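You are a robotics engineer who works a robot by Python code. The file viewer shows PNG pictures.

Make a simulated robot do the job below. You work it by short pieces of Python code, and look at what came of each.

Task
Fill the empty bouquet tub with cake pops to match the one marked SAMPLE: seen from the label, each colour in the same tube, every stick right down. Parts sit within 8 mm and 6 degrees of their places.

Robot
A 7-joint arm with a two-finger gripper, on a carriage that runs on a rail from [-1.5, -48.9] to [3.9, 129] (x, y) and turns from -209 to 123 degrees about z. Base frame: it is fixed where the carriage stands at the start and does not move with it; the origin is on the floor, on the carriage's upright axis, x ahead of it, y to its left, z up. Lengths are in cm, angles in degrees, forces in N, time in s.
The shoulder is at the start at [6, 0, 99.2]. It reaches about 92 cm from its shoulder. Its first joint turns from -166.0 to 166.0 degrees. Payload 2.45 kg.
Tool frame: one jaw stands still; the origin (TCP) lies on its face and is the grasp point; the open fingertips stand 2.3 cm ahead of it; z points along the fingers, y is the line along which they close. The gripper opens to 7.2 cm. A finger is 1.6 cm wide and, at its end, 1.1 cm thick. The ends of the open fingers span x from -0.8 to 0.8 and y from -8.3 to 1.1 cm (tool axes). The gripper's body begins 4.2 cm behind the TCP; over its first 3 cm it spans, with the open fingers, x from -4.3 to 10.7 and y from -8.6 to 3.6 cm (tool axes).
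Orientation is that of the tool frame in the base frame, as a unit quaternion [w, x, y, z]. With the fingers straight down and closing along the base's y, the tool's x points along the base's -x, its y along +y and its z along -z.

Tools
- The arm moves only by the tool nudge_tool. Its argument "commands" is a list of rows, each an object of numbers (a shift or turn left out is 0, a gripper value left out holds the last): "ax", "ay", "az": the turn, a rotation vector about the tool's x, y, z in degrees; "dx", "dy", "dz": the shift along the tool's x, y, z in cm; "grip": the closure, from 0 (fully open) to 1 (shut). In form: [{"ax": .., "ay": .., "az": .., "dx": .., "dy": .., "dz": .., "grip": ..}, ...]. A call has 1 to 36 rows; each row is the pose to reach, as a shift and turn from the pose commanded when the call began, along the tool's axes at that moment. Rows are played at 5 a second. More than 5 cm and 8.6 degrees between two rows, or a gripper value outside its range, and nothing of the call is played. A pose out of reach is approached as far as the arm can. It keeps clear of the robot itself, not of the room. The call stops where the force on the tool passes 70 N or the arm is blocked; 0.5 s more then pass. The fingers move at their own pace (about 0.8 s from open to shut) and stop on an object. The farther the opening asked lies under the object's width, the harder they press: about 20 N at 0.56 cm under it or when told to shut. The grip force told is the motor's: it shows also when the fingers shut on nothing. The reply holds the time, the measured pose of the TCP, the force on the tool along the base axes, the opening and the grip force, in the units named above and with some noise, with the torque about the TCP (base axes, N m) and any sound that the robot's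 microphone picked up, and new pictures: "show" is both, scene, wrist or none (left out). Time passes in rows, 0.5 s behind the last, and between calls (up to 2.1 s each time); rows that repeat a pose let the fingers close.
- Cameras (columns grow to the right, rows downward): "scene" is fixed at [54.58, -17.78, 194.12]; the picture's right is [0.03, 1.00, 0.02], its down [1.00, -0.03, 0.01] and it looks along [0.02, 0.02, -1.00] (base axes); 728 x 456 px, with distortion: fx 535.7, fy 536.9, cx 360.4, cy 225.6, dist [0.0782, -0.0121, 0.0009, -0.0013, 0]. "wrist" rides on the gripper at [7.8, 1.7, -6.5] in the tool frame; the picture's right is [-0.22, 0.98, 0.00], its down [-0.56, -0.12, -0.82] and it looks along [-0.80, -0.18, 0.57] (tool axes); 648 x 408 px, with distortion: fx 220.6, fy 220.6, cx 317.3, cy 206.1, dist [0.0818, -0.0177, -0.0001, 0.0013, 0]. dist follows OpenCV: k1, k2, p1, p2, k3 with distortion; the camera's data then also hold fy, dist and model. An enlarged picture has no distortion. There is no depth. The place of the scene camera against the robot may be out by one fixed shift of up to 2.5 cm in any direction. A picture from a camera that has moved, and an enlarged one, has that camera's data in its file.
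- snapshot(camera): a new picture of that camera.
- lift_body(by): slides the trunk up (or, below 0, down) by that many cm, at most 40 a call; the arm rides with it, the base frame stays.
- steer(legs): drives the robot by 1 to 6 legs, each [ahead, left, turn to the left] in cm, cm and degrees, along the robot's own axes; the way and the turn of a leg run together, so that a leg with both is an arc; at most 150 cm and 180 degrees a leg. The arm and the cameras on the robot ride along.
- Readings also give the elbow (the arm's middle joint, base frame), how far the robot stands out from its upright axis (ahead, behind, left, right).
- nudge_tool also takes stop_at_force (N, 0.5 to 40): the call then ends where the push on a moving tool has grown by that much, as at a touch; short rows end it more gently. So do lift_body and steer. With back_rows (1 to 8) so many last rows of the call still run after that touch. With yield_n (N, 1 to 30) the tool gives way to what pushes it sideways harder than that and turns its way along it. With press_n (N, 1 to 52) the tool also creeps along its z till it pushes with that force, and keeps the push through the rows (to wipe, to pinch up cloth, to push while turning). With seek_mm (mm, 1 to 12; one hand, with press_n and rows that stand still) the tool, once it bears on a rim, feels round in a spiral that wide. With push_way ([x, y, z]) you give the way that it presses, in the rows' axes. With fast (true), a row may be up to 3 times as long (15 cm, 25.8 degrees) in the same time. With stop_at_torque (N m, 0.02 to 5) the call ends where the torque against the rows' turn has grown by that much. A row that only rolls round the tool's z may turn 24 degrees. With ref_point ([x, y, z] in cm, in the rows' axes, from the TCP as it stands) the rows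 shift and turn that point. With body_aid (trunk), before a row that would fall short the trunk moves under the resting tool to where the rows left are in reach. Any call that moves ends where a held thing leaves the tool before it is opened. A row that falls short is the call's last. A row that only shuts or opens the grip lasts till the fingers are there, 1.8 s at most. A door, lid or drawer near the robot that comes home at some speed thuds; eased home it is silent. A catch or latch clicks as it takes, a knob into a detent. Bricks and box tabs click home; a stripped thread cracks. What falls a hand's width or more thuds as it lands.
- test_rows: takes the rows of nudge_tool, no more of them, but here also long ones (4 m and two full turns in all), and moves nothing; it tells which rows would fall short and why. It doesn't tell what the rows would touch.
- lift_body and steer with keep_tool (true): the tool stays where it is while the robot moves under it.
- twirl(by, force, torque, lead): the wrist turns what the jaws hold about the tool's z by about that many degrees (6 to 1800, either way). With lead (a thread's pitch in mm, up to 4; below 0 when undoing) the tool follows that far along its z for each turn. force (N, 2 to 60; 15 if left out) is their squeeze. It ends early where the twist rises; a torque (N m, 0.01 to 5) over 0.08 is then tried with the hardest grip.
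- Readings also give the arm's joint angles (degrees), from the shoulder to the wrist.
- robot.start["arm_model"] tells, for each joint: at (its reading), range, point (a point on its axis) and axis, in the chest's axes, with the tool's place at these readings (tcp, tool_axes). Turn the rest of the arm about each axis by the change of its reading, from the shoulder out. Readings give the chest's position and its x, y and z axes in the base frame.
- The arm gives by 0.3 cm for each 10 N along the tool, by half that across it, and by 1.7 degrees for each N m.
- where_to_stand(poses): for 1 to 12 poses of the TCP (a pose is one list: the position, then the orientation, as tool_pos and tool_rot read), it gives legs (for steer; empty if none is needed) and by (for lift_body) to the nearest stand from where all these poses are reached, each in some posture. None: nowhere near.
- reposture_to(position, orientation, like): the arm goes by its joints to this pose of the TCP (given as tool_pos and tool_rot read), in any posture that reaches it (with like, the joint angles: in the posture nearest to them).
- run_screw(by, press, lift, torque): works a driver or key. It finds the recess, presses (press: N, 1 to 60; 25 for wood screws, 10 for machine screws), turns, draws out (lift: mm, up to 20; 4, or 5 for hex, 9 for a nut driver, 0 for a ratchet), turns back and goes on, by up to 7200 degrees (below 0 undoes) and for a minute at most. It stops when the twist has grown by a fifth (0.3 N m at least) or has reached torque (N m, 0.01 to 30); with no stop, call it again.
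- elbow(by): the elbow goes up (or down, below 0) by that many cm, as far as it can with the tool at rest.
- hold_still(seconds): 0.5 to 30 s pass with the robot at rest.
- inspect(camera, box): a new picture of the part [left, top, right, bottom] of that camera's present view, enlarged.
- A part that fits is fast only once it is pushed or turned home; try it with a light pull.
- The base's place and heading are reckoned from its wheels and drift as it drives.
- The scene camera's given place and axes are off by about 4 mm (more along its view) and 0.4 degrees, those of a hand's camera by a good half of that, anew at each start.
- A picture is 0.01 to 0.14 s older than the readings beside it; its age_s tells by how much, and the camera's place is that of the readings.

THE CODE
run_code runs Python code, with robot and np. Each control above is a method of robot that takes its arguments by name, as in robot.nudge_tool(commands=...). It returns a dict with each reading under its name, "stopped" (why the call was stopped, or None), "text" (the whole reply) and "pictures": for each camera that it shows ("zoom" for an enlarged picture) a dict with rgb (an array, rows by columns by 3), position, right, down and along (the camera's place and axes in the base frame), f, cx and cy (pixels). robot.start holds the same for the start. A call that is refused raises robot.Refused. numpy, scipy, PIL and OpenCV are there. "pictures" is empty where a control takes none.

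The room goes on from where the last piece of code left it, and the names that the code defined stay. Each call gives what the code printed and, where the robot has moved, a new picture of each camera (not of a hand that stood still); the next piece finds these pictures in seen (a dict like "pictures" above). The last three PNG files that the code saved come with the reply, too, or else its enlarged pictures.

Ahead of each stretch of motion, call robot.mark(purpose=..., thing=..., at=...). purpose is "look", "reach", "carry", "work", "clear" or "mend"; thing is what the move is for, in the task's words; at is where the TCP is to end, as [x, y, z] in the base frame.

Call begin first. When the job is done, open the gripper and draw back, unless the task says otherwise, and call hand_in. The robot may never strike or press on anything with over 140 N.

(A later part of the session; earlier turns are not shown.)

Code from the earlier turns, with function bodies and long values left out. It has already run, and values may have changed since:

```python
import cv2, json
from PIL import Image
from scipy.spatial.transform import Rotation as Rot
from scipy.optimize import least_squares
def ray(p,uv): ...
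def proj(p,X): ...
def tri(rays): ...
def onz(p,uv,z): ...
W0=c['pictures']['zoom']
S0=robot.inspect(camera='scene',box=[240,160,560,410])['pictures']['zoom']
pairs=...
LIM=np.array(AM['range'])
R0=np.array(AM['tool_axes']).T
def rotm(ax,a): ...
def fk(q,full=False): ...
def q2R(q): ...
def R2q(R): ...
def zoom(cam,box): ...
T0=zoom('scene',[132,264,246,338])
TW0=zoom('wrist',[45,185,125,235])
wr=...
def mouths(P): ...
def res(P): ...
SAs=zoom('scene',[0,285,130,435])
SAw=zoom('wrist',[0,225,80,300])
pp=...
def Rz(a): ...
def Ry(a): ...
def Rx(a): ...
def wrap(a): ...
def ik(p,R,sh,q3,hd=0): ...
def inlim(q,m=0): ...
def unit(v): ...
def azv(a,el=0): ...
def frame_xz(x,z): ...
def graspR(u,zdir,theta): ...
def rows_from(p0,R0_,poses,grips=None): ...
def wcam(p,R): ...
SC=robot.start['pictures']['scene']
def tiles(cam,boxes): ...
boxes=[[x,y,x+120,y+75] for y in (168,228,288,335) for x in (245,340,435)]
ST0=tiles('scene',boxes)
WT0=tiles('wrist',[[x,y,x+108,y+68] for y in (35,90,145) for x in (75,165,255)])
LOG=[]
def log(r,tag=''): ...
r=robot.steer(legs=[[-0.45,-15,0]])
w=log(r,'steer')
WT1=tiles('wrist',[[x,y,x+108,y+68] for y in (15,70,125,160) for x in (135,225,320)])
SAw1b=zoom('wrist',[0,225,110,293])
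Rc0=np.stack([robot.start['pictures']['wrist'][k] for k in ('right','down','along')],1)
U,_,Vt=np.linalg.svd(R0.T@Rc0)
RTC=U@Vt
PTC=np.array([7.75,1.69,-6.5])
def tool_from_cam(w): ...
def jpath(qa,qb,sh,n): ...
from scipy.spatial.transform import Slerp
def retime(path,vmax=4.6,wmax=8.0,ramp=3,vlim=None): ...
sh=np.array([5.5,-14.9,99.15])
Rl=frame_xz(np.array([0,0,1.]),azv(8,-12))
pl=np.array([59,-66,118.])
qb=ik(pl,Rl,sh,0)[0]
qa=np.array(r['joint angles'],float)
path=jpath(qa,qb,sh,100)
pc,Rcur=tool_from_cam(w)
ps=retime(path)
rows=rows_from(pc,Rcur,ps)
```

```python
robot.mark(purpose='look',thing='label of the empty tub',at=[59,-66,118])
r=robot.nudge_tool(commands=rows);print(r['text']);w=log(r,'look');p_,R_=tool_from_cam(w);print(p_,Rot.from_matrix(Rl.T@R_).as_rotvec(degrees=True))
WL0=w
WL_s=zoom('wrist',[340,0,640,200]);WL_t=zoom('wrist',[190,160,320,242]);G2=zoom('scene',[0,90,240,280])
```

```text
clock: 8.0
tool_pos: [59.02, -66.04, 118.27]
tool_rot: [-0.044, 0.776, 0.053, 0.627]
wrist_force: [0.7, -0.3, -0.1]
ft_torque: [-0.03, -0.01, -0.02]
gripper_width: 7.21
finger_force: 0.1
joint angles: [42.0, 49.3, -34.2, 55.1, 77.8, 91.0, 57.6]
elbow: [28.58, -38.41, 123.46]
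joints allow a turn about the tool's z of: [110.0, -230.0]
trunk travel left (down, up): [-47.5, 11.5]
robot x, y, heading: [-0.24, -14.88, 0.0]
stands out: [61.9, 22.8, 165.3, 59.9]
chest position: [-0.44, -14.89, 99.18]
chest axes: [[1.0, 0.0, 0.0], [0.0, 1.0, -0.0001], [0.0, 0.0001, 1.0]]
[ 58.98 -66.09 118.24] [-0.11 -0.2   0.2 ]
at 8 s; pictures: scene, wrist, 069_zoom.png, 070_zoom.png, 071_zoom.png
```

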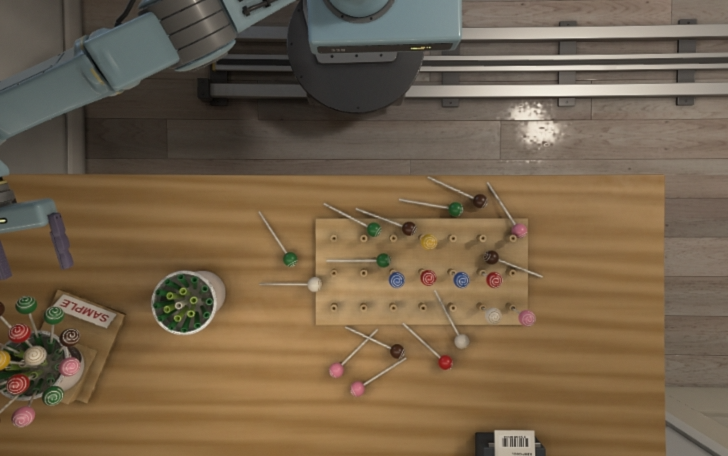

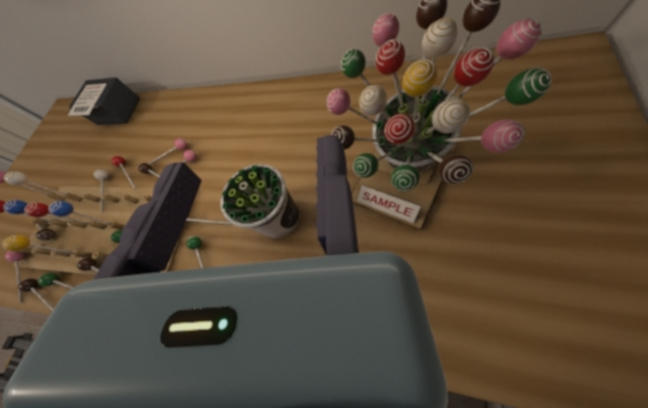

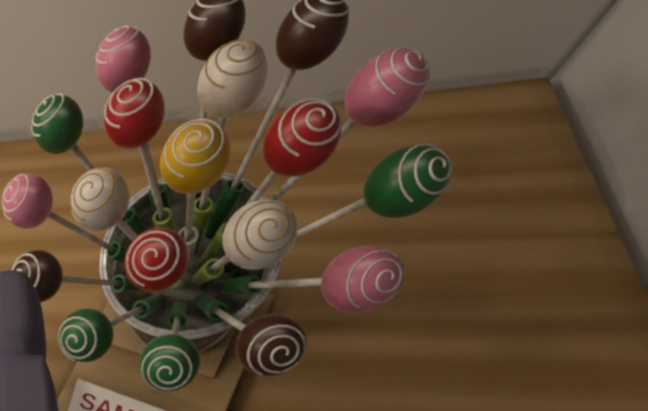

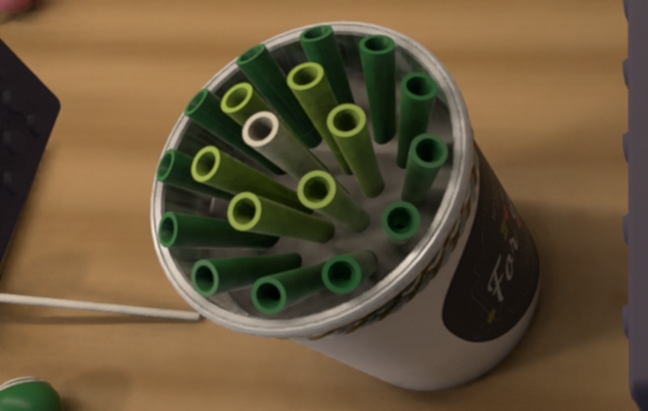

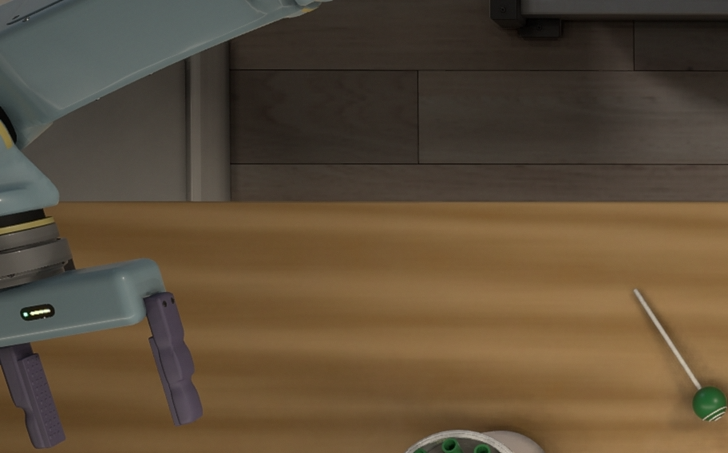

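```python
from scipy import ndimage as ndi
def prep(t):
    if 'G' not in t:
        im=t['rgb'].astype(np.float32);im=np.sqrt(im+4)*16
        t['G']=(np.stack([ndi.gaussian_filter(im[...,c],1.1,order=(0,1)) for c in range(3)],-1),np.stack([ndi.gaussian_filter(im[...,c],1.1,order=(1,0)) for c in range(3)],-1))
    return t['G']
def samp(A,xy):
    s=xy.shape[:-1];xy=xy.reshape(-1,2)
    o=np.stack([ndi.map_coordinates(A[...,c],[xy[:,1],xy[:,0]],order=1,mode='constant') for c in range(A.shape[-1])],-1)
    return o.reshape(*s,-1)
def edge(t,xy,n):
    gx,gy=prep(t);g=samp(gx,xy)*n[...,0:1]+samp(gy,xy)*n[...,1:2];return np.linalg.norm(g,axis=-1)
def normals(uv):
    d=np.roll(uv,-1,0)-np.roll(uv,1,0);n=np.stack([d[:,1],-d[:,0]],1);n/=np.linalg.norm(n,axis=1)[:,None]
    if np.mean(np.sum(n*(uv-uv.mean(0)),1))<0:n=-n
    return n
def fitcurves(t,curves,cen,srch=15,scales=(0.94,0.97,1,1.03,1.06),clip=10):
    uv=np.vstack(curves);n=np.vstack([normals(c) for c in curves]);rel=uv-cen
    st=max(1,srch/14);g=np.arange(-srch,srch+.1,st);D=np.stack(np.meshgrid(g,g),-1).reshape(-1,1,2);best=(-1,)
    for s in scales:
        e=np.minimum(edge(t,cen+rel*s+D,np.broadcast_to(n,(len(D),)+n.shape)),clip).mean(1);i=e.argmax()
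        if e[i]>best[0]:best=(e[i],D[i,0].copy(),s)
    sc,d,s=best
    for w in (3.,2.,1.5):
        o=np.arange(-w,w+.01,.25);P=(cen+rel*s+d)[:,None]+o[None,:,None]*n[:,None]
        e=edge(t,P,np.broadcast_to(n[:,None],P.shape));i=e.argmax(1);ok=(i>0)&(i<len(o)-1);wt=np.minimum(e.max(1),clip)/clip*ok;y=o[i]
        A=np.c_[n,np.sum(n*rel,1)]
        x=np.zeros(3)
        for it in range(4):
            ww=wt/(1+((A@x-y)/0.7)**2);x=np.linalg.solve(A.T@(A*ww[:,None])+1e-3*np.eye(3),A.T@(ww*y))
        d=d+x[:2];s+=x[2]
    return cen+d,s,float(np.mean(ww))
def basis(a):
    a=unit(a);e=unit(np.cross(a,[0.3,0.5,0.1] if abs(a@unit([0.3,0.5,0.1]))<.9 else [1,0,0]));return e,np.cross(a,e)
def circ(c,a,r,n=48):
    e,f=basis(a);th=np.linspace(0,2*np.pi,n,endpoint=False);return c+r*(np.outer(np.cos(th),e)+np.outer(np.sin(th),f))
def silh(t,X,r,n=64):
    v=X-t['position'];d=np.linalg.norm(v);return proj(t,circ(X-v/d*r*r/d,v,r*np.sqrt(1-r*r/d/d),n))
def pick(ts,X,m=30):
    best=None
    for t in ts:
        if (X-t['position'])@t['along']<=0: continue
        u,v=proj(t,X)[0];h,w_=t['rgb'].shape[:2];mm=min(u,v,w_-u,h-v)
        if mm>m and (best is None or mm>best[0]):best=(mm,t)
    return None if best is None else best[1]
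def nrm(t,uv): return np.array([(uv[0]-t['cx'])/t['f'],(uv[1]-t['cy'])/t['f']])
RB=1.5
def fitball(t,X,srch=15,scales=(0.94,0.97,1,1.03,1.06),r=None):
    return fitcurves(t,[silh(t,X,r or RB)],proj(t,X)[0],srch,scales)
def crop(t,uv,half,curves=(),size=120,pts=()):
    s=size/(2*half);M=np.array([[s,0,size/2-s*uv[0]],[0,s,size/2-s*uv[1]]]);im=cv2.warpAffine(t['rgb'],M,(size,size),flags=cv2.INTER_LINEAR)
    for c in curves:
        for p in c@M[:,:2].T+M[:,2]:
            x,y=int(round(p[0])),int(round(p[1]))
            if 0<=x<size and 0<=y<size: im[y,x]=(0,255,255)
    for p in pts:
        p=M[:,:2]@p+M[:,2];cv2.drawMarker(im,(int(round(p[0])),int(round(p[1]))),(255,0,255),cv2.MARKER_CROSS,7,1)
    return im
def sheet(ims,cols,name='sheet.png'):
    h,w_=ims[0].shape[:2];rws=-(-len(ims)//cols);S=np.zeros((rws*h,cols*w_,3),np.uint8)
    for i,im in enumerate(ims): S[i//cols*h:(i//cols+1)*h,i%cols*w_:(i%cols+1)*w_]=im
    Image.fromarray(S).save(name)
def lab(im,s): cv2.putText(im,s,(2,10),cv2.FONT_HERSHEY_SIMPLEX,0.36,(255,255,255),1,cv2.LINE_AA);return im
WT2=tiles('wrist',[[205,160,313,228],[0,160,108,228],[0,215,108,283],[85,125,193,193],[140,215,248,283],[325,60,433,128],[325,125,433,193],[395,15,503,83],[400,85,508,153],[455,10,563,78],[455,60,563,128],[430,120,538,188]])
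SS=tiles('scene',[[0,285,100,360],[0,335,100,410],[0,365,100,440]])
B={}
for k,(s_,w_) in pairs.items():
    if 'tip' not in k and 'peg' not in k: B[k]=tri([ray(S0,s_),ray(W0,w_)])[0]
B['w1']=onz(S0,(209,226),86);B['w2']=onz(S0,(477,329),85.3);B['ps']=onz(S0,(595,287),96.1)
for k,(a_,b_) in pp.items(): B['S'+k]=tri([ray(SAs,a_),ray(SAw,b_)])[0]
VIEWS={'S':ST0+SS+[T0],'W0':WT0+[SAw],'W1':WT1+[SAw1b],'W2':WT2}
OBS={};ims=[]
for vn in ('S','W0'):
    for k,X in B.items():
        t=pick(VIEWS[vn],X,35)
        if t is None: continue
        c_,s_,q_=fitball(t,X,14);sl=silh(t,X,RB);c0=proj(t,X)[0]
        ims.append(lab(crop(t,c_,70,[c_+(sl-c0)*s_],90),f'{vn} {k} {q_:.1f}'));OBS[vn,k]=(nrm(t,c_),s_,q_)
sheet(ims,11)
print({k:(round(v[1],3),round(v[2],2)) for k,v in OBS.items()})
```

```text
{('S', 'g1'): (np.float64(0.949), 0.78), ('S', 'g2'): (np.float64(0.947), 0.69), ('S', 'b1'): (np.float64(0.96), 0.72), ('S', 'g4'): (np.float64(0.947), 0.68), ('S', 'b2'): (np.float64(0.957), 0.65), ('S', 'p1'): (np.float64(0.994), 0.57), ('S', 'b3'): (np.float64(0.967), 0.7), ('S', 'g3'): (np.float64(0.948), 0.57), ('S', 'yel'): (np.float64(0.966), 0.73), ('S', 'bl1'): (np.float64(0.969), 0.91), ('S', 'r1'): (np.float64(0.972), 0.9), ('S', 'bl2'): (np.float64(0.969), 0.69), ('S', 'r2'): (np.float64(0.941), 0.53), ('S', 'w'): (np.float64(0.984), 0.52), ('S', 'p2'): (np.float64(0.979), 0.68), ('S', 'p3'): (np.float64(0.979), 0.61), ('S', 'b4'): (np.float64(0.951), 0.67), ('S', 'r3'): (np.float64(0.952), 0.73), ('S', 'w1'): (np.float64(0.984), 0.8), ('S', 'w2'): (np.float64(0.979), 0.72), ('S', 'ps'): (np.float64(0.981), 0.77), ('S', 'Sg_b'): (np.float64(0.943), 0.6), ('S', 'Sb_a'): (np.float64(0.956), 0.71), ('S', 'Sp_a'): (np.float64(0.977), 0.7), ('S', 'Sg_c'): (np.float64(0.96), 0.64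), ('S', 'Sp_b'): (np.float64(0.969), 0.57), ('S', 'Sr_a'): (np.float64(0.943), 0.56), ('S', 'Sw_a'): (np.float64(0.978), 0.83), ('S', 'Sr_b'): (np.float64(0.98), 0.65), ('S', 'Sy'): (np.float64(0.94), 0.5), ('W0', 'g1'): (np.float64(0.974), 0.58), ('W0', 'g2'): (np.float64(0.979), 0.63), ('W0', 'b1'): (np.float64(0.974), 0.61), ('W0', 'g4'): (np.float64(0.976), 0.54), ('W0', 'b2'): (np.float64(0.983), 0.68), ('W0', 'p1'): (np.float64(1.015), 0.62), ('W0', 'b3'): (np.float64(0.967), 0.67), ('W0', 'g3'): (np.float64(0.964), 0.58), ('W0', 'yel'): (np.float64(0.98), 0.69), ('W0', 'bl1'): (np.float64(0.973), 0.74), ('W0', 'r1'): (np.float64(0.973), 0.69), ('W0', 'bl2'): (np.float64(0.972), 0.74), ('W0', 'r2'): (np.float64(0.976), 0.66), ('W0', 'w'): (np.float64(1.005), 0.73), ('W0', 'p2'): (np.float64(0.94), 0.49), ('W0', 'p3'): (np.float64(0.918), 0.46), ('W0', 'b4'): (np.float64(0.965), 0.74), ('W0', 'r3'): (np.float64(0.946), 0.67), ('W0', 'w1'): (np.float64(0.927), 0.22), ('W0', 'w2'): (np.float64(1.076), 0.44), ('W0', 'ps'): (np.float64(0.966), 0.08), ('W0', 'Sg_b'): (np.float64(0.935), 0.54), ('W0', 'Sb_a'): (np.float64(0.942), 0.47), ('W0', 'Sp_a'): (np.float64(0.988), 0.6), ('W0', 'Sg_c'): (np.float64(0.964), 0.7), ('W0', 'Sp_b'): (np.float64(0.987), 0.66), ('W0', 'Sr_a'): (np.float64(0.96), 0.69), ('W0', 'Sw_a'): (np.float64(0.978), 0.5), ('W0', 'Sr_b'): (np.float64(0.96), 0.71), ('W0', 'Sy'): (np.float64(0.982), 0.6), ('W0', 'Sb_b'): (np.float64(0.948), 0.51)}
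at 8 s; pictures: sheet.png
```

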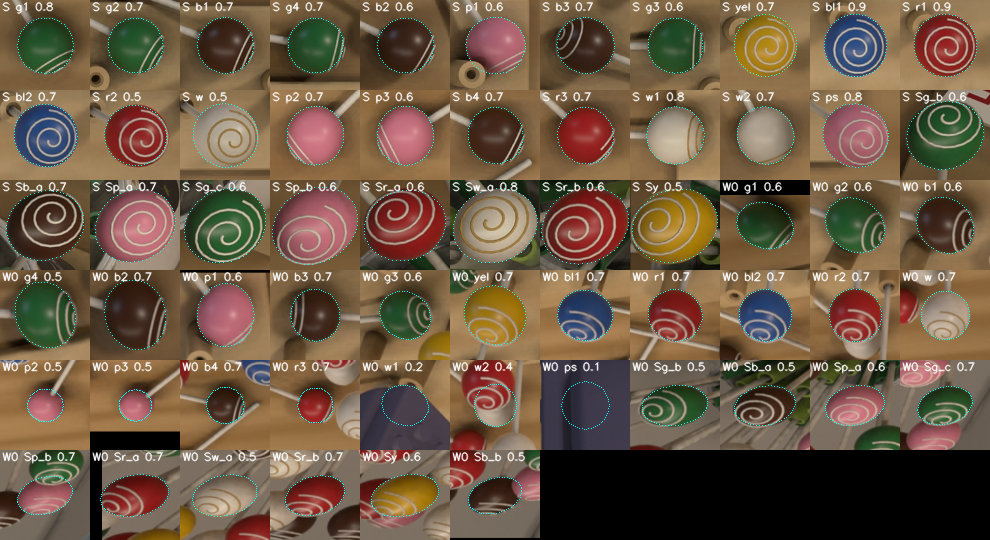

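```python
RB=1.46
def fingermask(w,X):
    u,v=proj(w,X)[0]
    polys=[np.array([[312,132],[350,132],[362,255],[315,255]]),np.array([[163,160],[185,158],[205,178],[172,272],[92,282]]),np.array([[0,408],[0,370],[55,285],[400,248],[425,280],[450,408]])]
    return any(cv2.pointPolygonTest(p.astype(np.float32),(float(u),float(v)),True)>-3 for p in polys)
FULL={'W0':robot.start['pictures']['wrist'],'W1':dict(LOG[1]['cam']),'W2':WL0}
ims=[]
for vn in ('W1','W2'):
    for k,X in B.items():
        t=pick(VIEWS[vn],X,35)
        if t is None or fingermask(FULL[vn],X): continue
        c_,s_,q_=fitball(t,X,18 if vn=='W1' else 36,scales=(0.97,1,1.03));sl=silh(t,X,RB);c0=proj(t,X)[0]
        ims.append(lab(crop(t,c_,70 if vn=='W1' or k[0]!='S' else 130,[c_+(sl-c0)*s_],90),f'{vn} {k} {q_:.1f}'));OBS[vn,k]=(nrm(t,c_),s_,q_)
sheet(ims,11)
def tubmodel(P):
    cx,cy,zc,zi,zo,ri,ro,ph,li,lo=P[:10];M={'c':(np.array([cx,cy,zc]),np.array([0,0,1.]))}
    for k in range(6): a=ph-60*k;M[f'i{k}']=(np.array([cx,cy,zi])+ri*azv(a),azv(a,90-li))
    for k in range(12): a=ph-15-30*k;M[f'o{k}']=(np.array([cx,cy,zo])+ro*azv(a),azv(a,90-lo))
    return M
TP=np.array([68.75,-48.45,99.56,98.62,97.45,2.43,4.76,107.2,17,32]);TM=tubmodel(TP)
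for nm,t in (('a',T0),('b',WT2[0])):
    im=t['rgb'].copy()
    for k,(m,a) in TM.items():
        for p in proj(t,circ(m,a,0.4,24)): cv2.circle(im,tuple(int(x) for x in p),1,(255,0,255),-1)
        l=proj(t,np.array([m,m-4*a])).astype(int);cv2.line(im,tuple(map(int,l[0])),tuple(map(int,l[1])),(0,255,255),1)
    Image.fromarray(im).save(nm+'.png')
```

```text
at 8 s; pictures: sheet.png, a.png, b.png
```

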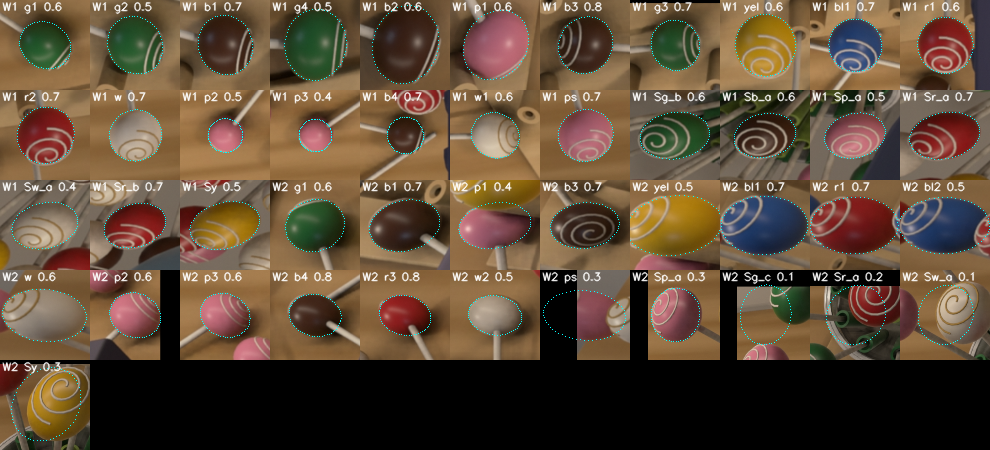

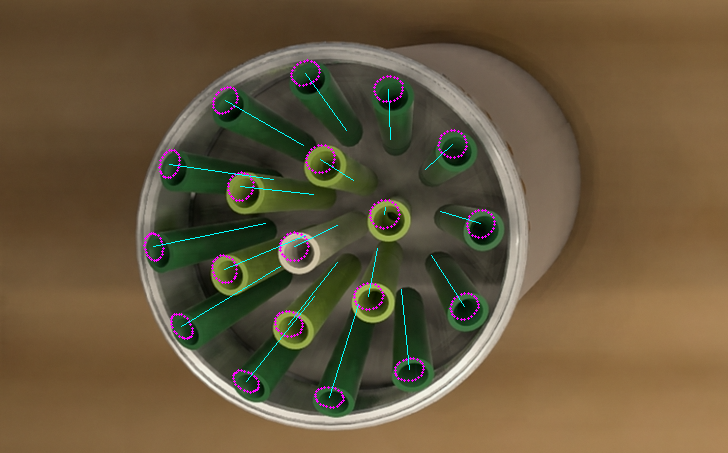

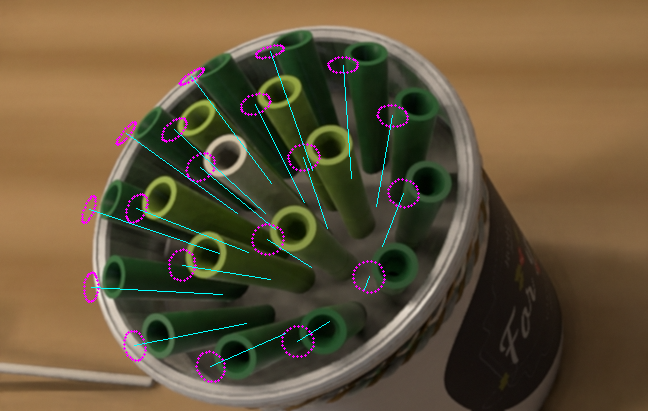

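```python
for k in [('W0','w1'),('W0','w2'),('W0','ps'),('W2','ps'),('W2','p1'),('W2','Sg_c'),('W2','Sr_a'),('W2','Sw_a'),('W2','Sy'),('W2','Sp_a'),('W2','bl2')]: OBS.pop(k,None)
TP[8:10]=[15,29];TM=tubmodel(TP)
def fitmouth(t,m,a,off,srch=6):
    c0=proj(t,m)[0]+off
    return fitcurves(t,[proj(t,circ(m,a,0.40,32))+off,proj(t,circ(m,a,0.60,32))+off],c0,srch,(0.96,1,1.04),clip=8)
ims=[]
for vn,t,off,keys in (('S',T0,(4,4),TM.keys()),('W2',WT2[0],(25,-11),TM.keys()),('W0',TW0,None,['i0','i1','i5','o11','o0','o1','o10','o9'])):
    for k in keys:
        m,a=TM[k];o=np.array(off) if off else np.array(wr[k])-proj(t,m)[0]
        c_,s_,q_=fitmouth(t,m,a,o);c0=proj(t,m)[0]
        ims.append(lab(crop(t,c_,36,[c_+(proj(t,circ(m,a,rr,24))-c0)*s_ for rr in (.4,.6)],72),f'{k} {s_:.2f}'));OBS[vn,k]=(nrm(t,c_),s_,q_)
sheet(ims,13)
CAMS={'S':SC,'W0':FULL['W0'],'W1':FULL['W1'],'W2':FULL['W2']}
def camR(c):
    U,_,Vt=np.linalg.svd(np.stack([c['right'],c['down'],c['along']],1));return U@Vt
def rv(v): return Rot.from_rotvec(np.radians(v)).as_matrix()
def solveBA(verbose=True):
    global CAL,TP,TM
    bk=list(B.keys());wv=[v for v in CAMS if v!='S'];CR={v:camR(c) for v,c in CAMS.items()}
    obs=[(vn,k,o) for (vn,k),o in OBS.items() if (k in B or k in TM) and o[2]>0.3]
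    def unpack(x):
        return x[:6],x[6:12],x[12],x[13:21],x[21:21+6*len(wv)].reshape(-1,6),x[21+6*len(wv):].reshape(-1,3)
    def f(x):
        s6,w6,dr,tp,pv,bs=unpack(x);M=tubmodel(np.r_[tp,TP[8:10]]);pts={k:bs[i] for i,k in enumerate(bk)};pts.update({k:v[0] for k,v in M.items()})
        cs={'S':(SC['position']+s6[:3],CR['S']@rv(s6[3:]))}
        for i,v in enumerate(wv):
            cs[v]=(CAMS[v]['position']+CR[v]@w6[:3]+pv[i,:3]+(np.array([0.03,1,0])*dr if v=='W0' else 0),CR[v]@rv(w6[3:])@rv(pv[i,3:]))
        r=[]
        for vn,k,o in obs:
            c=cs[vn][1].T@(pts[k]-cs[vn][0]);r+=list((c[:2]/c[2]-o[0])*(3200 if vn=='S' else 1320)/(0.7*np.hypot(1,np.linalg.norm(o[0]))))
        return np.r_[r,s6[:3]/1.5,s6[3:]/0.4,w6[:3]/0.25,w6[3:]/0.25,dr/0.15,(pv/[.04,.04,.04,.02,.02,.02]).ravel(),((bs-np.array([B[k] for k in bk]))/20).ravel()]
    x0=np.r_[np.zeros(13),TP[:8],np.zeros(6*len(wv)),np.array([B[k] for k in bk]).ravel()]
    s=least_squares(f,x0,loss='soft_l1',f_scale=2);s6,w6,dr,tp,pv,bs=unpack(s.x)
    sd=np.sqrt(np.diag(np.linalg.inv(s.jac.T@s.jac)))
    CAL=dict(s6=s6,w6=w6);TP[:8]=tp;TM=tubmodel(TP)
    for i,k in enumerate(bk):B[k]=bs[i]
    e=np.linalg.norm(s.fun[:2*len(obs)].reshape(-1,2),axis=1)
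    if verbose:
        print('scene',s6,sd[:6],'\nwrist',w6,sd[6:12],'\ndrift',dr,'\ntub',tp,sd[13:21],'\nviews',pv,'\nmed err',np.median(e),[(obs[i][:2],round(e[i],1)) for i in np.argsort(-e)[:8]])
solveBA()
print({k:tuple(v.round(2).tolist()) for k,v in B.items()})
```

```text
scene [-0.28 -0.02  1.06 -0.03 -0.1  -0.02] [0.21 0.2  0.34 0.06 0.1  0.1 ] 
wrist [-0.16  0.28  0.14  0.04  0.03  0.13] [0.16 0.13 0.25 0.04 0.05 0.12] 
drift -0.010047208099495124 
tub [ 68.9  -48.93  99.42  98.48  97.3    2.46   4.78 107.15] [0.21 0.08 0.25 0.25 0.25 0.01 0.02 0.12] 
views [[-0.01 -0.   -0.01  0.01  0.01  0.02]
 [-0.   -0.    0.02 -0.   -0.02  0.  ]
 [ 0.01  0.   -0.02 -0.    0.01 -0.02]] 
med err 0.3509897614741176 [(('S', 'p2'), np.float64(1.7)), (('W0', 'p3'), np.float64(1.7)), (('W2', 'p3'), np.float64(1.6)), (('S', 'p3'), np.float64(1.5)), (('W2', 'p2'), np.float64(1.5)), (('W1', 'r1'), np.float64(1.4)), (('W1', 'yel'), np.float64(1.4)), (('W0', 'r3'), np.float64(1.3))]
{'g1': (62.43, -30.83, 85.53), 'g2': (56.89, -13.59, 86.37), 'b1': (56.9, -6.42, 86.35), 'g4': (53.22, 3.29, 85.56), 'b2': (51.74, 8.31, 85.52), 'p1': (58.01, 15.88, 86.3), 'b3': (63.24, 10.15, 86.33), 'g3': (63.21, -11.86, 86.32), 'yel': (59.22, -3.87, 96.58), 'bl1': (66.04, -10.05, 96.59), 'r1': (65.81, -4.22, 96.61), 'bl2': (66.38, 1.87, 96.56), 'r2': (66.56, 7.88, 96.54), 'w': (73.13, 7.53, 96.59), 'p2': (85.24, -22.08, 85.67), 'p3': (89.18, -17.92, 85.67), 'b4': (81.88, -9.54, 85.54), 'r3': (84.45, 0.26, 85.54), 'w1': (67.61, -25.91, 86.33), 'w2': (80.23, 3.74, 85.69), 'ps': (73.69, 13.64, 96.63), 'Sg_b': (69.09, -67.74, 103.5), 'Sb_a': (72.68, -64.94, 104.31), 'Sp_a': (77.07, -64.28, 105.77), 'Sg_c': (81.05, -66.06, 107.34), 'Sp_b': (83.57, -69.66, 108.78), 'Sr_a': (71.1, -71.11, 106.92), 'Sw_a': (74.57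, -68.44, 107.67), 'Sr_b': (78.42, -70.13, 109.22), 'Sy': (74.51, -72.57, 109.63), 'Sb_b': (83.39, -73.26, 109.73)}
at 8 s; pictures: sheet.png
```

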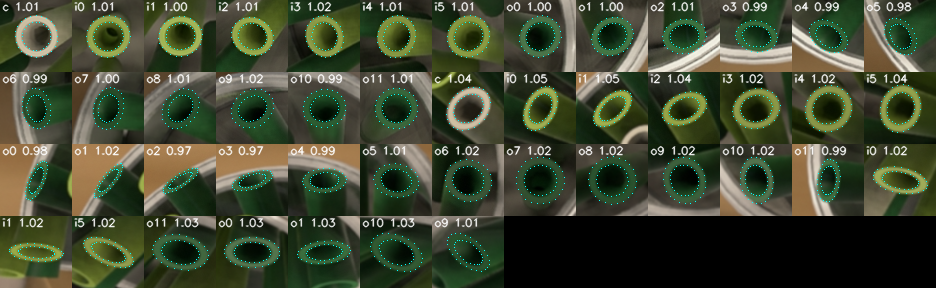

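```python
def fix(t):
    """picture with the calibrated camera place"""
    R=camR(t);o=dict(t);o.pop('G',None)
    if abs(t['position'][2]-194.12)<0.01: pos=t['position']+CAL['s6'][:3];R=R@rv(CAL['s6'][3:])
    else: pos=t['position']+R@CAL['w6'][:3];R=R@rv(CAL['w6'][3:])
    o.update(position=pos,right=R[:,0],down=R[:,1],along=R[:,2]);return o
def line(im,t,P,col=(0,255,255)):
    uv=(proj(t,np.array(P))*16).astype(np.int32);cv2.polylines(im,[uv],False,col,1,cv2.LINE_AA,4)
pt,Rt=tool_from_cam(WL0)
F1=zoom('wrist',[90,150,270,280]);F2=zoom('wrist',[280,125,400,265])
for nm,t,ys in (('a',F1,(-7.2,-8.3)),('b',F2,(0,1.1))):
    tf=fix(t);im=np.clip(t['rgb'].astype(float)*1.7,0,255).astype(np.uint8)
    for y in ys:
        line(im,tf,[pt+Rt@np.array(v) for v in [(0.8,y,-2),(0.8,y,2.3),(-0.8,y,2.3),(-0.8,y,-2)]])
    Image.fromarray(im).save(nm+'.png')
# lean of tubes from their side lines
def sidelines(t,m,a,r,s0,s1,n=12):
    v=unit(m-t['position']);e=unit(np.cross(a,v));out=[]
    for sg in (1,-1):
        uv=proj(t,m+sg*r*e-np.outer(np.linspace(s0,s1,n),a));d=unit(uv[-1]-uv[0]);out.append((uv,np.tile([d[1],-d[0]],(n,1))))
    return out
for idx,keys,rng in ((8,[k for k in TM if k[0]=='i'],np.arange(12,20,.5)),(9,[k for k in TM if k[0]=='o'],np.arange(25,35,.5))):
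    for t in (fix(T0),fix(WT2[0])):
        sc=[]
        for L in rng:
            P=TP.copy();P[idx]=L;M=tubmodel(P)
            sc.append(np.mean([np.minimum(edge(t,uv,n),8).mean() for k in keys for uv,n in sidelines(t,*M[k],0.6,1.5,4.5)]))
        print(idx,rng[np.argmax(sc)],np.round(sc,1))
```

```text
8 18.5 [4.  3.7 3.6 3.7 3.8 3.9 3.9 4.  4.1 4.4 4.6 4.7 4.8 4.9 4.9 4.8]
8 17.0 [4.3 4.  3.9 3.7 3.6 3.4 3.3 3.4 3.8 4.2 4.3 4.3 4.2 4.2 4.1 4. ]
9 25.0 [3.9 3.8 3.7 3.5 3.2 2.8 2.5 2.4 2.4 2.3 2.3 2.3 2.3 2.3 2.4 2.5 2.6 2.8 2.9 3.1]
9 25.0 [4.3 4.3 4.3 4.3 4.3 4.2 3.9 3.4 3.2 3.3 3.3 3.4 3.4 3.4 3.7 4.  4.1 4.  3.9 3.9]
at 8 s; pictures: a.png, b.png
```

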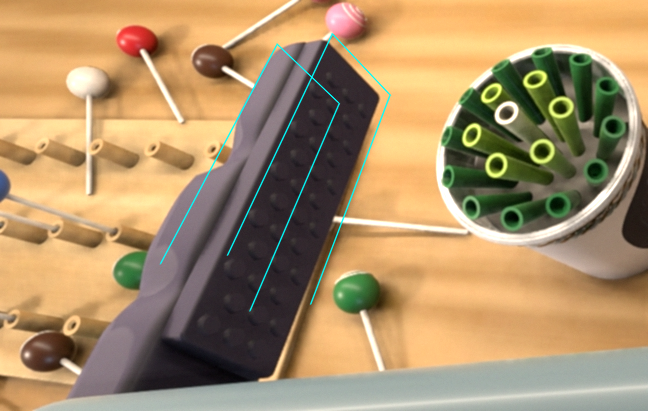

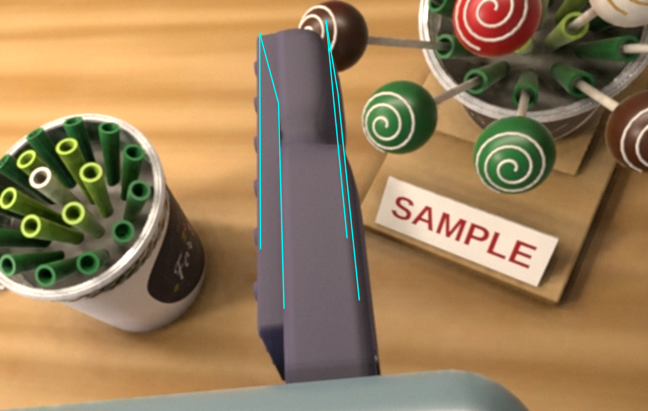

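```python
T0f=fix(T0);T2f=fix(WT2[0])
for idx,keys,rng in ((8,[k for k in TM if k[0]=='i'],np.arange(11,21,1.)),(9,[k for k in TM if k[0]=='o'],np.arange(22,36,1.))):
    for t in (T0f,T2f):
        print(idx,rng)
        for rad in (0.42,0.46,0.5,0.54,0.58,0.62):
            sc=[]
            for L in rng:
                P=TP.copy();P[idx]=L;M=tubmodel(P)
                sc.append(np.mean([np.minimum(edge(t,uv,n),8).mean() for k in keys for uv,n in sidelines(t,*M[k],rad,2,4.5)]))
            print('  ',rad,np.round(sc,1))
im=cv2.resize(np.clip(T0['rgb'][30:440,130:540].astype(float)*1.8,0,255).astype(np.uint8),None,fx=2,fy=2,interpolation=cv2.INTER_CUBIC);Image.fromarray(im).save('a.png')
```

```text
8 [11. 12. 13. 14. 15. 16. 17. 18. 19. 20.]
   0.42 [4.  4.7 5.4 5.7 5.4 4.8 4.5 4.3 4.3 4.2]
   0.46 [4.1 4.9 5.3 5.8 5.1 4.6 4.8 4.7 4.5 4.2]
   0.5 [4.7 4.9 5.1 4.9 4.7 4.2 3.9 4.  4.  3.8]
   0.54 [4.7 4.8 4.7 4.1 4.3 5.  4.8 4.8 4.8 4.8]
   0.58 [4.1 4.3 3.7 3.6 4.  4.3 4.9 4.9 4.8 4.7]
   0.62 [3.5 3.  3.2 3.5 3.8 4.  4.3 4.5 4.6 4.5]
8 [11. 12. 13. 14. 15. 16. 17. 18. 19. 20.]
   0.42 [3.6 4.2 5.3 5.6 5.3 4.8 4.5 4.2 3.9 3.9]
   0.46 [3.7 4.4 4.6 5.1 5.  4.4 4.1 4.  3.9 3.9]
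   0.5 [4.  4.  4.1 4.  4.3 4.3 3.8 3.8 4.  4.2]
   0.54 [4.2 4.3 3.8 3.2 3.7 3.9 3.9 3.7 3.7 4. ]
   0.58 [4.3 4.3 3.5 3.  3.  3.9 4.1 3.8 3.7 3.6]
   0.62 [4.4 3.5 3.  3.  2.9 3.3 4.  4.  3.7 3.4]
9 [22. 23. 24. 25. 26. 27. 28. 29. 30. 31. 32. 33. 34. 35.]
   0.42 [3.3 3.5 3.6 3.7 3.9 4.  4.6 5.3 5.7 5.8 5.3 4.7 4.1 3.8]
   0.46 [3.1 3.2 3.4 3.5 3.8 4.4 5.  5.4 5.5 5.1 4.8 4.6 4.2 3.9]
   0.5 [2.9 2.9 3.1 3.3 3.9 4.4 4.6 4.7 4.3 4.3 4.2 4.2 4.2 4.1]
   0.54 [2.7 2.8 3.  3.6 4.1 4.  3.8 3.2 3.1 3.1 3.3 3.8 3.9 4.1]
   0.58 [2.9 3.1 3.5 3.9 3.8 3.5 2.8 2.3 2.4 2.4 2.5 2.8 3.3 3.5]
   0.62 [3.2 3.6 3.7 3.5 3.3 2.6 2.2 2.3 2.4 2.4 2.4 2.4 2.6 2.9]
9 [22. 23. 24. 25. 26. 27. 28. 29. 30. 31. 32. 33. 34. 35.]
   0.42 [3.2 3.3 3.5 3.7 4.  4.3 4.7 5.2 5.5 5.  4.4 4.  3.8 3.7]
   0.46 [3.3 3.4 3.4 3.5 3.6 4.  4.6 5.  5.1 4.5 4.1 4.  3.7 3.7]
   0.5 [3.6 3.5 3.7 3.6 3.7 4.1 4.5 4.7 4.2 4.1 4.  3.8 3.8 3.6]
   0.54 [3.7 3.7 3.7 3.7 4.  4.2 4.3 4.1 3.6 3.7 4.  4.  4.  4. ]
   0.58 [3.9 3.9 3.9 4.1 4.3 4.4 4.1 3.4 3.3 3.3 3.7 3.9 3.8 3.8]
   0.62 [4.2 4.1 4.5 4.6 4.5 4.3 3.6 3.  3.1 3.3 3.3 3.7 3.8 3.7]
at 8 s; pictures: a.png
```

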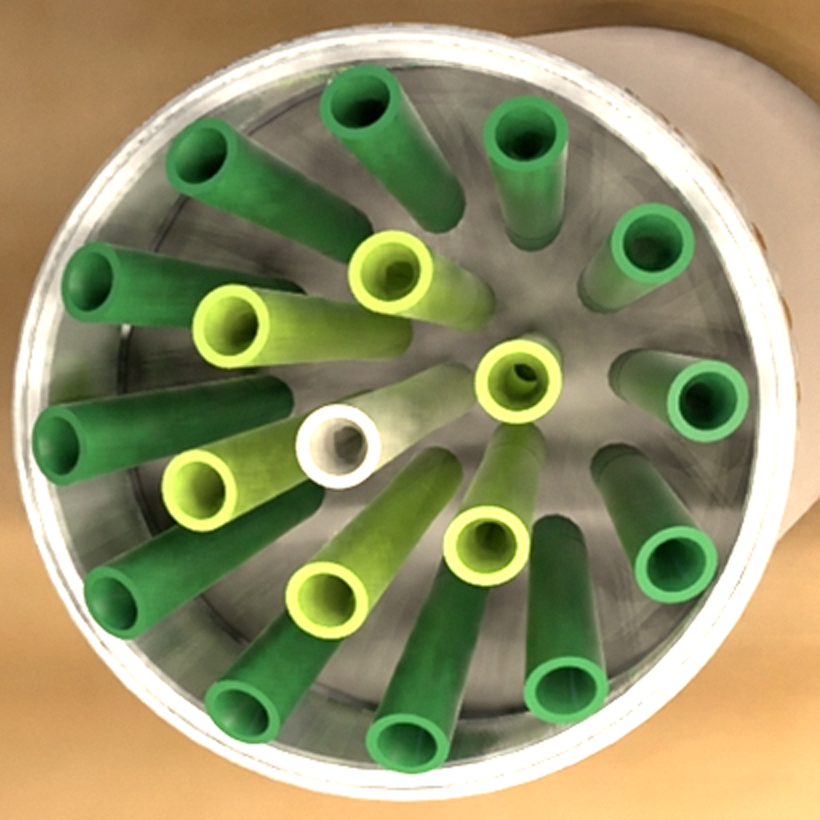

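```python
TP[8:10]=[14,30];TM=tubmodel(TP)
RS=0.2
def whiteness(t):
    if 'Wh' not in t:
        im=t['rgb'].astype(np.float32);t['Wh']=ndi.gaussian_filter(im.min(-1)*1.0,0.8)[...,None]
    return t['Wh']
def stickpts(ts,Bc,u,s0,s1,srch=0.35,n=24):
    """measured centre-line rays of a stick; returns list of (s, tile, uv, width cm, strength)"""
    out=[]
    for s in np.linspace(s0,s1,n):
        X=Bc-s*u;t=pick(ts,X,14)
        if t is None: continue
        e=unit(np.cross(u,X-t['position']));o=np.arange(-srch-.3,srch+.3,0.01)
        prof=np.mean([samp(whiteness(t),proj(t,X+ds*u+np.outer(o,e)))[:,0] for ds in (-.12,-.06,0,.06,.12)],0)
        g=np.gradient(ndi.gaussian_filter1d(prof,1.5));best=(0,)
        for wd in range(32,48):
            sc=np.sqrt(np.clip(g[:-wd],0,None)*np.clip(-g[wd:],0,None));i=sc.argmax()
            if sc[i]>best[0]:best=(sc[i],(o[i]+o[i+wd])/2,wd*.01)
        if best[0]>0.4: out.append((s,t,X+best[1]*e,best[2],best[0]))
    return out
def stickres(pts,Bc,u):
    r=[]
    for s,t,X,wd,st in pts:
        n=unit(np.cross(u,X-t['position']));r.append((X-Bc)@n)
    return np.array(r)
def tipend(ts,Bc,u,L0,rng=0.8):
    t=pick(ts,Bc-L0*u,25)
    if t is None: return np.nan
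    s=np.arange(L0-rng,L0+rng,0.01);e=unit(np.cross(u,Bc-L0*u-t['position']))
    prof=np.mean([samp(whiteness(t),proj(t,Bc+o*e-np.outer(s,u)))[:,0] for o in (-.05,0,.05)],0)
    return s[np.argmin(np.gradient(ndi.gaussian_filter1d(prof,2)))]
VF={k:[fix(t) for t in v] for k,v in VIEWS.items()};S0f=fix(S0)
tips={'g1':(108,94),'g2':(226,80),'b1':(285,89),'g4':(363,72),'b2':(416,31),'p1':(525,41),'b3':(623,212),'g3':(230,184),'w1':(108,226),'w2':(429,237),'r3':(370,298),'b4':(265,304),'p2':(324,309),'p3':(376,361)}
tz={'g3':85.07,'w2':85.3,'b4':84.8}
U={};ims=[]
for k,uv in tips.items():
    u=unit(B[k]-onz(S0f,uv,tz.get(k,84.27)))
    for it in range(3):
        pts=[]
        for vn in VF:
            pts+=[p for p in stickpts(VF[vn],B[k],u,2.2,11,0.35 if it==0 else 0.15) if vn=='S' or not fingermask(FULL[vn],p[2])]
        e,f_=basis(u)
        s=least_squares(lambda x:stickres(pts,B[k],unit(u+x[0]*e+x[1]*f_))/0.02,[0,0],loss='cauchy');u=unit(u+s.x[0]*e+s.x[1]*f_)
    U[k]=u;L=tipend(VF['S'],B[k],u,11.6)
    print(k,'az %.1f el %.1f L %.2f'%(np.degrees(np.arctan2(u[1],u[0])),np.degrees(np.arcsin(u[2])),L),'tip',B[k]-L*u,'n',len(pts),'med',np.median(np.abs(s.fun)).round(2),'wd',np.median([p[3] for p in pts]))
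for k in ('yel','r1','r2','w','ps','bl1','bl2'):
    u=np.array([0,0,1.])
    for it in range(3):
        pts=[]
        for vn in ('W0','W1','W2'):
            pts+=[p for p in stickpts(VF[vn],B[k],u,2.5,8.5,0.35 if it==0 else 0.15) if not fingermask(FULL[vn],p[2])]
        e,f_=basis(u)
        s=least_squares(lambda x:np.r_[stickres(pts,B[k],unit(u+x[0]*e+x[1]*f_))/0.02,x/0.05],[0,0],loss='cauchy');u=unit(u+s.x[0]*e+s.x[1]*f_)
    U[k]=u;print(k,u*100,len(pts),np.median(np.abs(s.fun)).round(2))
Image.fromarray(np.vstack([np.hstack([ST0[i*3+j]['rgb'][::2,::2] for j in range(3)]) for i in range(4)])).save('a.png')
```

```text
g1 az 32.1 el 5.7 L 11.76 tip [ 52.52 -37.06  84.36] n 81 med 1.27 wd 0.32
g2 az 61.0 el 10.3 L 11.79 tip [ 51.27 -23.74  84.26] n 72 med 0.99 wd 0.37
b1 az 67.7 el 10.3 L 11.78 tip [ 52.51 -17.15  84.26] n 73 med 0.99 wd 0.37
g4 az 78.6 el 6.4 L 11.77 tip [50.91 -8.18 84.24] n 72 med 0.73 wd 0.37
b2 az 63.0 el 6.3 L 11.76 tip [46.42 -2.1  84.24] n 72 med 0.76 wd 0.38
p1 az 29.2 el 9.6 L 11.75 tip [47.89 10.23 84.35] n 85 med 0.5 wd 0.37
b3 az -112.3 el 8.9 L 11.84 tip [67.69 20.96 84.49] n 64 med 0.51 wd 0.35000000000000003
g3 az 89.1 el 5.8 L 11.73 tip [ 63.02 -23.53  85.14] n 72 med 0.54 wd 0.32
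w1 az 88.9 el 10.0 L 11.77 tip [ 67.38 -37.5   84.3 ] n 79 med 0.87 wd 0.32
w2 az 26.2 el 3.1 L 11.68 tip [69.77 -1.41 85.06] n 68 med 0.52 wd 0.34
r3 az 46.0 el 2.0 L 11.74 tip [76.3  -8.19 85.14] n 75 med 0.3 wd 0.36
b4 az 64.1 el 5.3 L 11.75 tip [ 76.78 -20.07  84.46] n 68 med 0.59 wd 0.32
p2 az -48.7 el 6.8 L 11.79 tip [ 77.52 -13.29  84.27] n 66 med 0.25 wd 0.36
p3 az -61.6 el 6.3 L 11.79 tip [83.6  -7.61 84.38] n 94 med 0.99 wd 0.34
yel [ 2.61 -1.44 99.96] 72 0.75
r1 [-0.68 -2.54 99.97] 52 0.97
r2 [ 3.2  -1.69 99.93] 65 0.92
w [-1.16 -2.3  99.97] 65 0.53
ps [ 2.32 -1.42 99.96] 44 0.26
bl1 [ 3.7  -2.11 99.91] 68 1.2
bl2 [ 3.09 -1.84 99.94] 40 0.94
at 8 s; pictures: a.png
```

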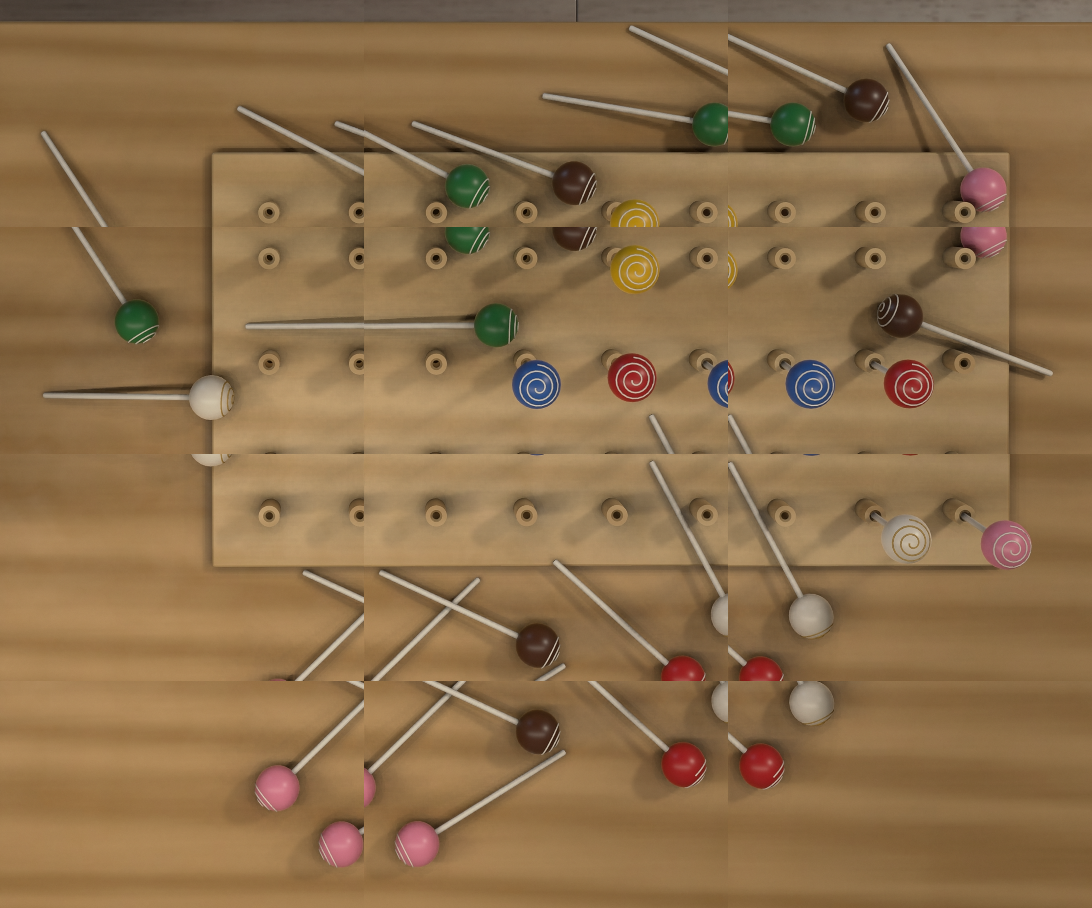

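```python
# label edge on the empty tub
C2=TP[:2];tf=fix(WL_t)
for uv in ((444,315),(470,341),(458,260)):
    o,d=ray(tf,uv)
    for rad in (4.8,5.2,5.6):
        a_=d[:2]@d[:2];b_=2*d[:2]@(o[:2]-C2);c_=(o[:2]-C2)@(o[:2]-C2)-rad**2;s_=(-b_-np.sqrt(max(0,b_*b_-4*a_*c_)))/2/a_;X=o+s_*d
        print(uv,rad,np.degrees(np.arctan2(*(X[:2]-C2)[::-1])).round(0)%360,X[2].round(1),end=' | ')
    print()
print('rim',[np.linalg.norm(onz(T0f,uv,97.0)[:2]-C2).round(2) for uv in ((137,240),(528,240),(335,42),(335,430))])
W0f=fix(W0)
print('peg',tri([ray(S0f,(244,143)),ray(W0f,(186,232))]),tri([ray(S0f,(461,143)),ray(W0f,(407,194))]))
pg=np.array([onz(S0f,uv,87.8) for uv in ((244,143),(570,143),(244,269))]);print(pg)
print('board',[onz(S0f,uv,84.87) for uv in ((210,106),(597,107),(597,299),(211,300))])
print('edge',[onz(fix(SC),uv,84.05) for uv in ((100,175),(600,176))])
def jac(q):
    p,R,pts,axs=fk(q,True);return p,R,np.vstack([np.cross(axs,p-pts).T/100,axs.T])
def simrows(q,poses,sh,Wt=np.ones(7),k=0,qn=None,sub=2,lam=1e-3):
    q=np.array(q,float);out=[];p0,R0_=fk(q);p0=p0-[6,0,0]+sh
    for p1,R1 in poses:
        drv=Rot.from_matrix(R1@R0_.T).as_rotvec()
        for j in range(1,sub+1):
            pt=p0+(p1-p0)*j/sub;Rt=Rot.from_rotvec(drv*j/sub).as_matrix()@R0_
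            for it in range(3):
                p,R,J=jac(q);e=np.r_[(pt-(p-[6,0,0]+sh))/100,Rot.from_matrix(Rt@R.T).as_rotvec()]
                Jp=(J/Wt).T@np.linalg.inv((J/Wt)@J.T+lam**2*np.eye(6));dq=np.degrees(Jp@e)
                if k and it==0: dq+=k*(np.eye(7)-Jp@J)@(qn-q)
                q=q+dq
        out.append(q.copy());p0,R0_=p1,R1
    return np.array(out)
print(r['joint angles'])
print(simrows(qa,ps,sh)[-1])
for k_ in (0.02,0.1,0.3): print(k_,simrows(qa,ps,sh,k=k_,qn=qa)[-1],simrows(qa,ps,sh,k=k_,qn=LIM.mean(1))[-1])
```

```text
(444, 315) 4.8 225.0 91.1 | (444, 315) 5.2 226.0 91.8 | (444, 315) 5.6 227.0 92.6 | 
(470, 341) 4.8 224.0 88.1 | (470, 341) 5.2 225.0 88.9 | (470, 341) 5.6 225.0 89.7 | 
(458, 260) 4.8 247.0 92.8 | (458, 260) 5.2 245.0 93.6 | (458, 260) 5.6 244.0 94.3 | 
rim [np.float64(5.55), np.float64(6.01), np.float64(5.89), np.float64(5.68)]
peg (array([ 58.34, -21.74,  87.66]), [np.float64(0.08276499338581696), np.float64(0.08276499338581018)]) (array([59.16,  2.18, 87.54]), [np.float64(0.029232175251602523), np.float64(0.02923217525160455)])
[[ 58.4  -21.69  87.8 ]
 [ 59.49  14.12  87.8 ]
 [ 72.22 -22.11  87.8 ]]
board [array([ 54.25, -25.48,  84.87]), array([55.65, 18.16, 84.87]), array([77.4 , 17.62, 84.87]), array([ 76.09, -26.05,  84.87])]
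edge [array([ 44.28, -68.5 ,  84.05]), array([47.34, 33.33, 84.05])]
[42.0, 49.3, -34.2, 55.1, 77.8, 91.0, 57.6]
[ 41.55  49.71 -35.17  55.18  78.66  91.59  57.06]
0.02 [ 43.84  48.62 -29.16  55.18  75.83  88.41  57.7 ] [ 51.51  46.57 -10.68  55.18  67.06  79.02  60.45]
0.1 [ 47.65  47.33 -19.75  55.18  71.41  83.56  58.96] [60.22 46.49  9.31 55.17 56.64 69.43 64.89]
0.3 [ 49.29  46.95 -15.84  55.18  69.55  81.59  59.57] [62.01 46.75 13.46 55.17 54.24 67.51 66.04]
at 8 s; pictures: none, as the robot has not moved
```

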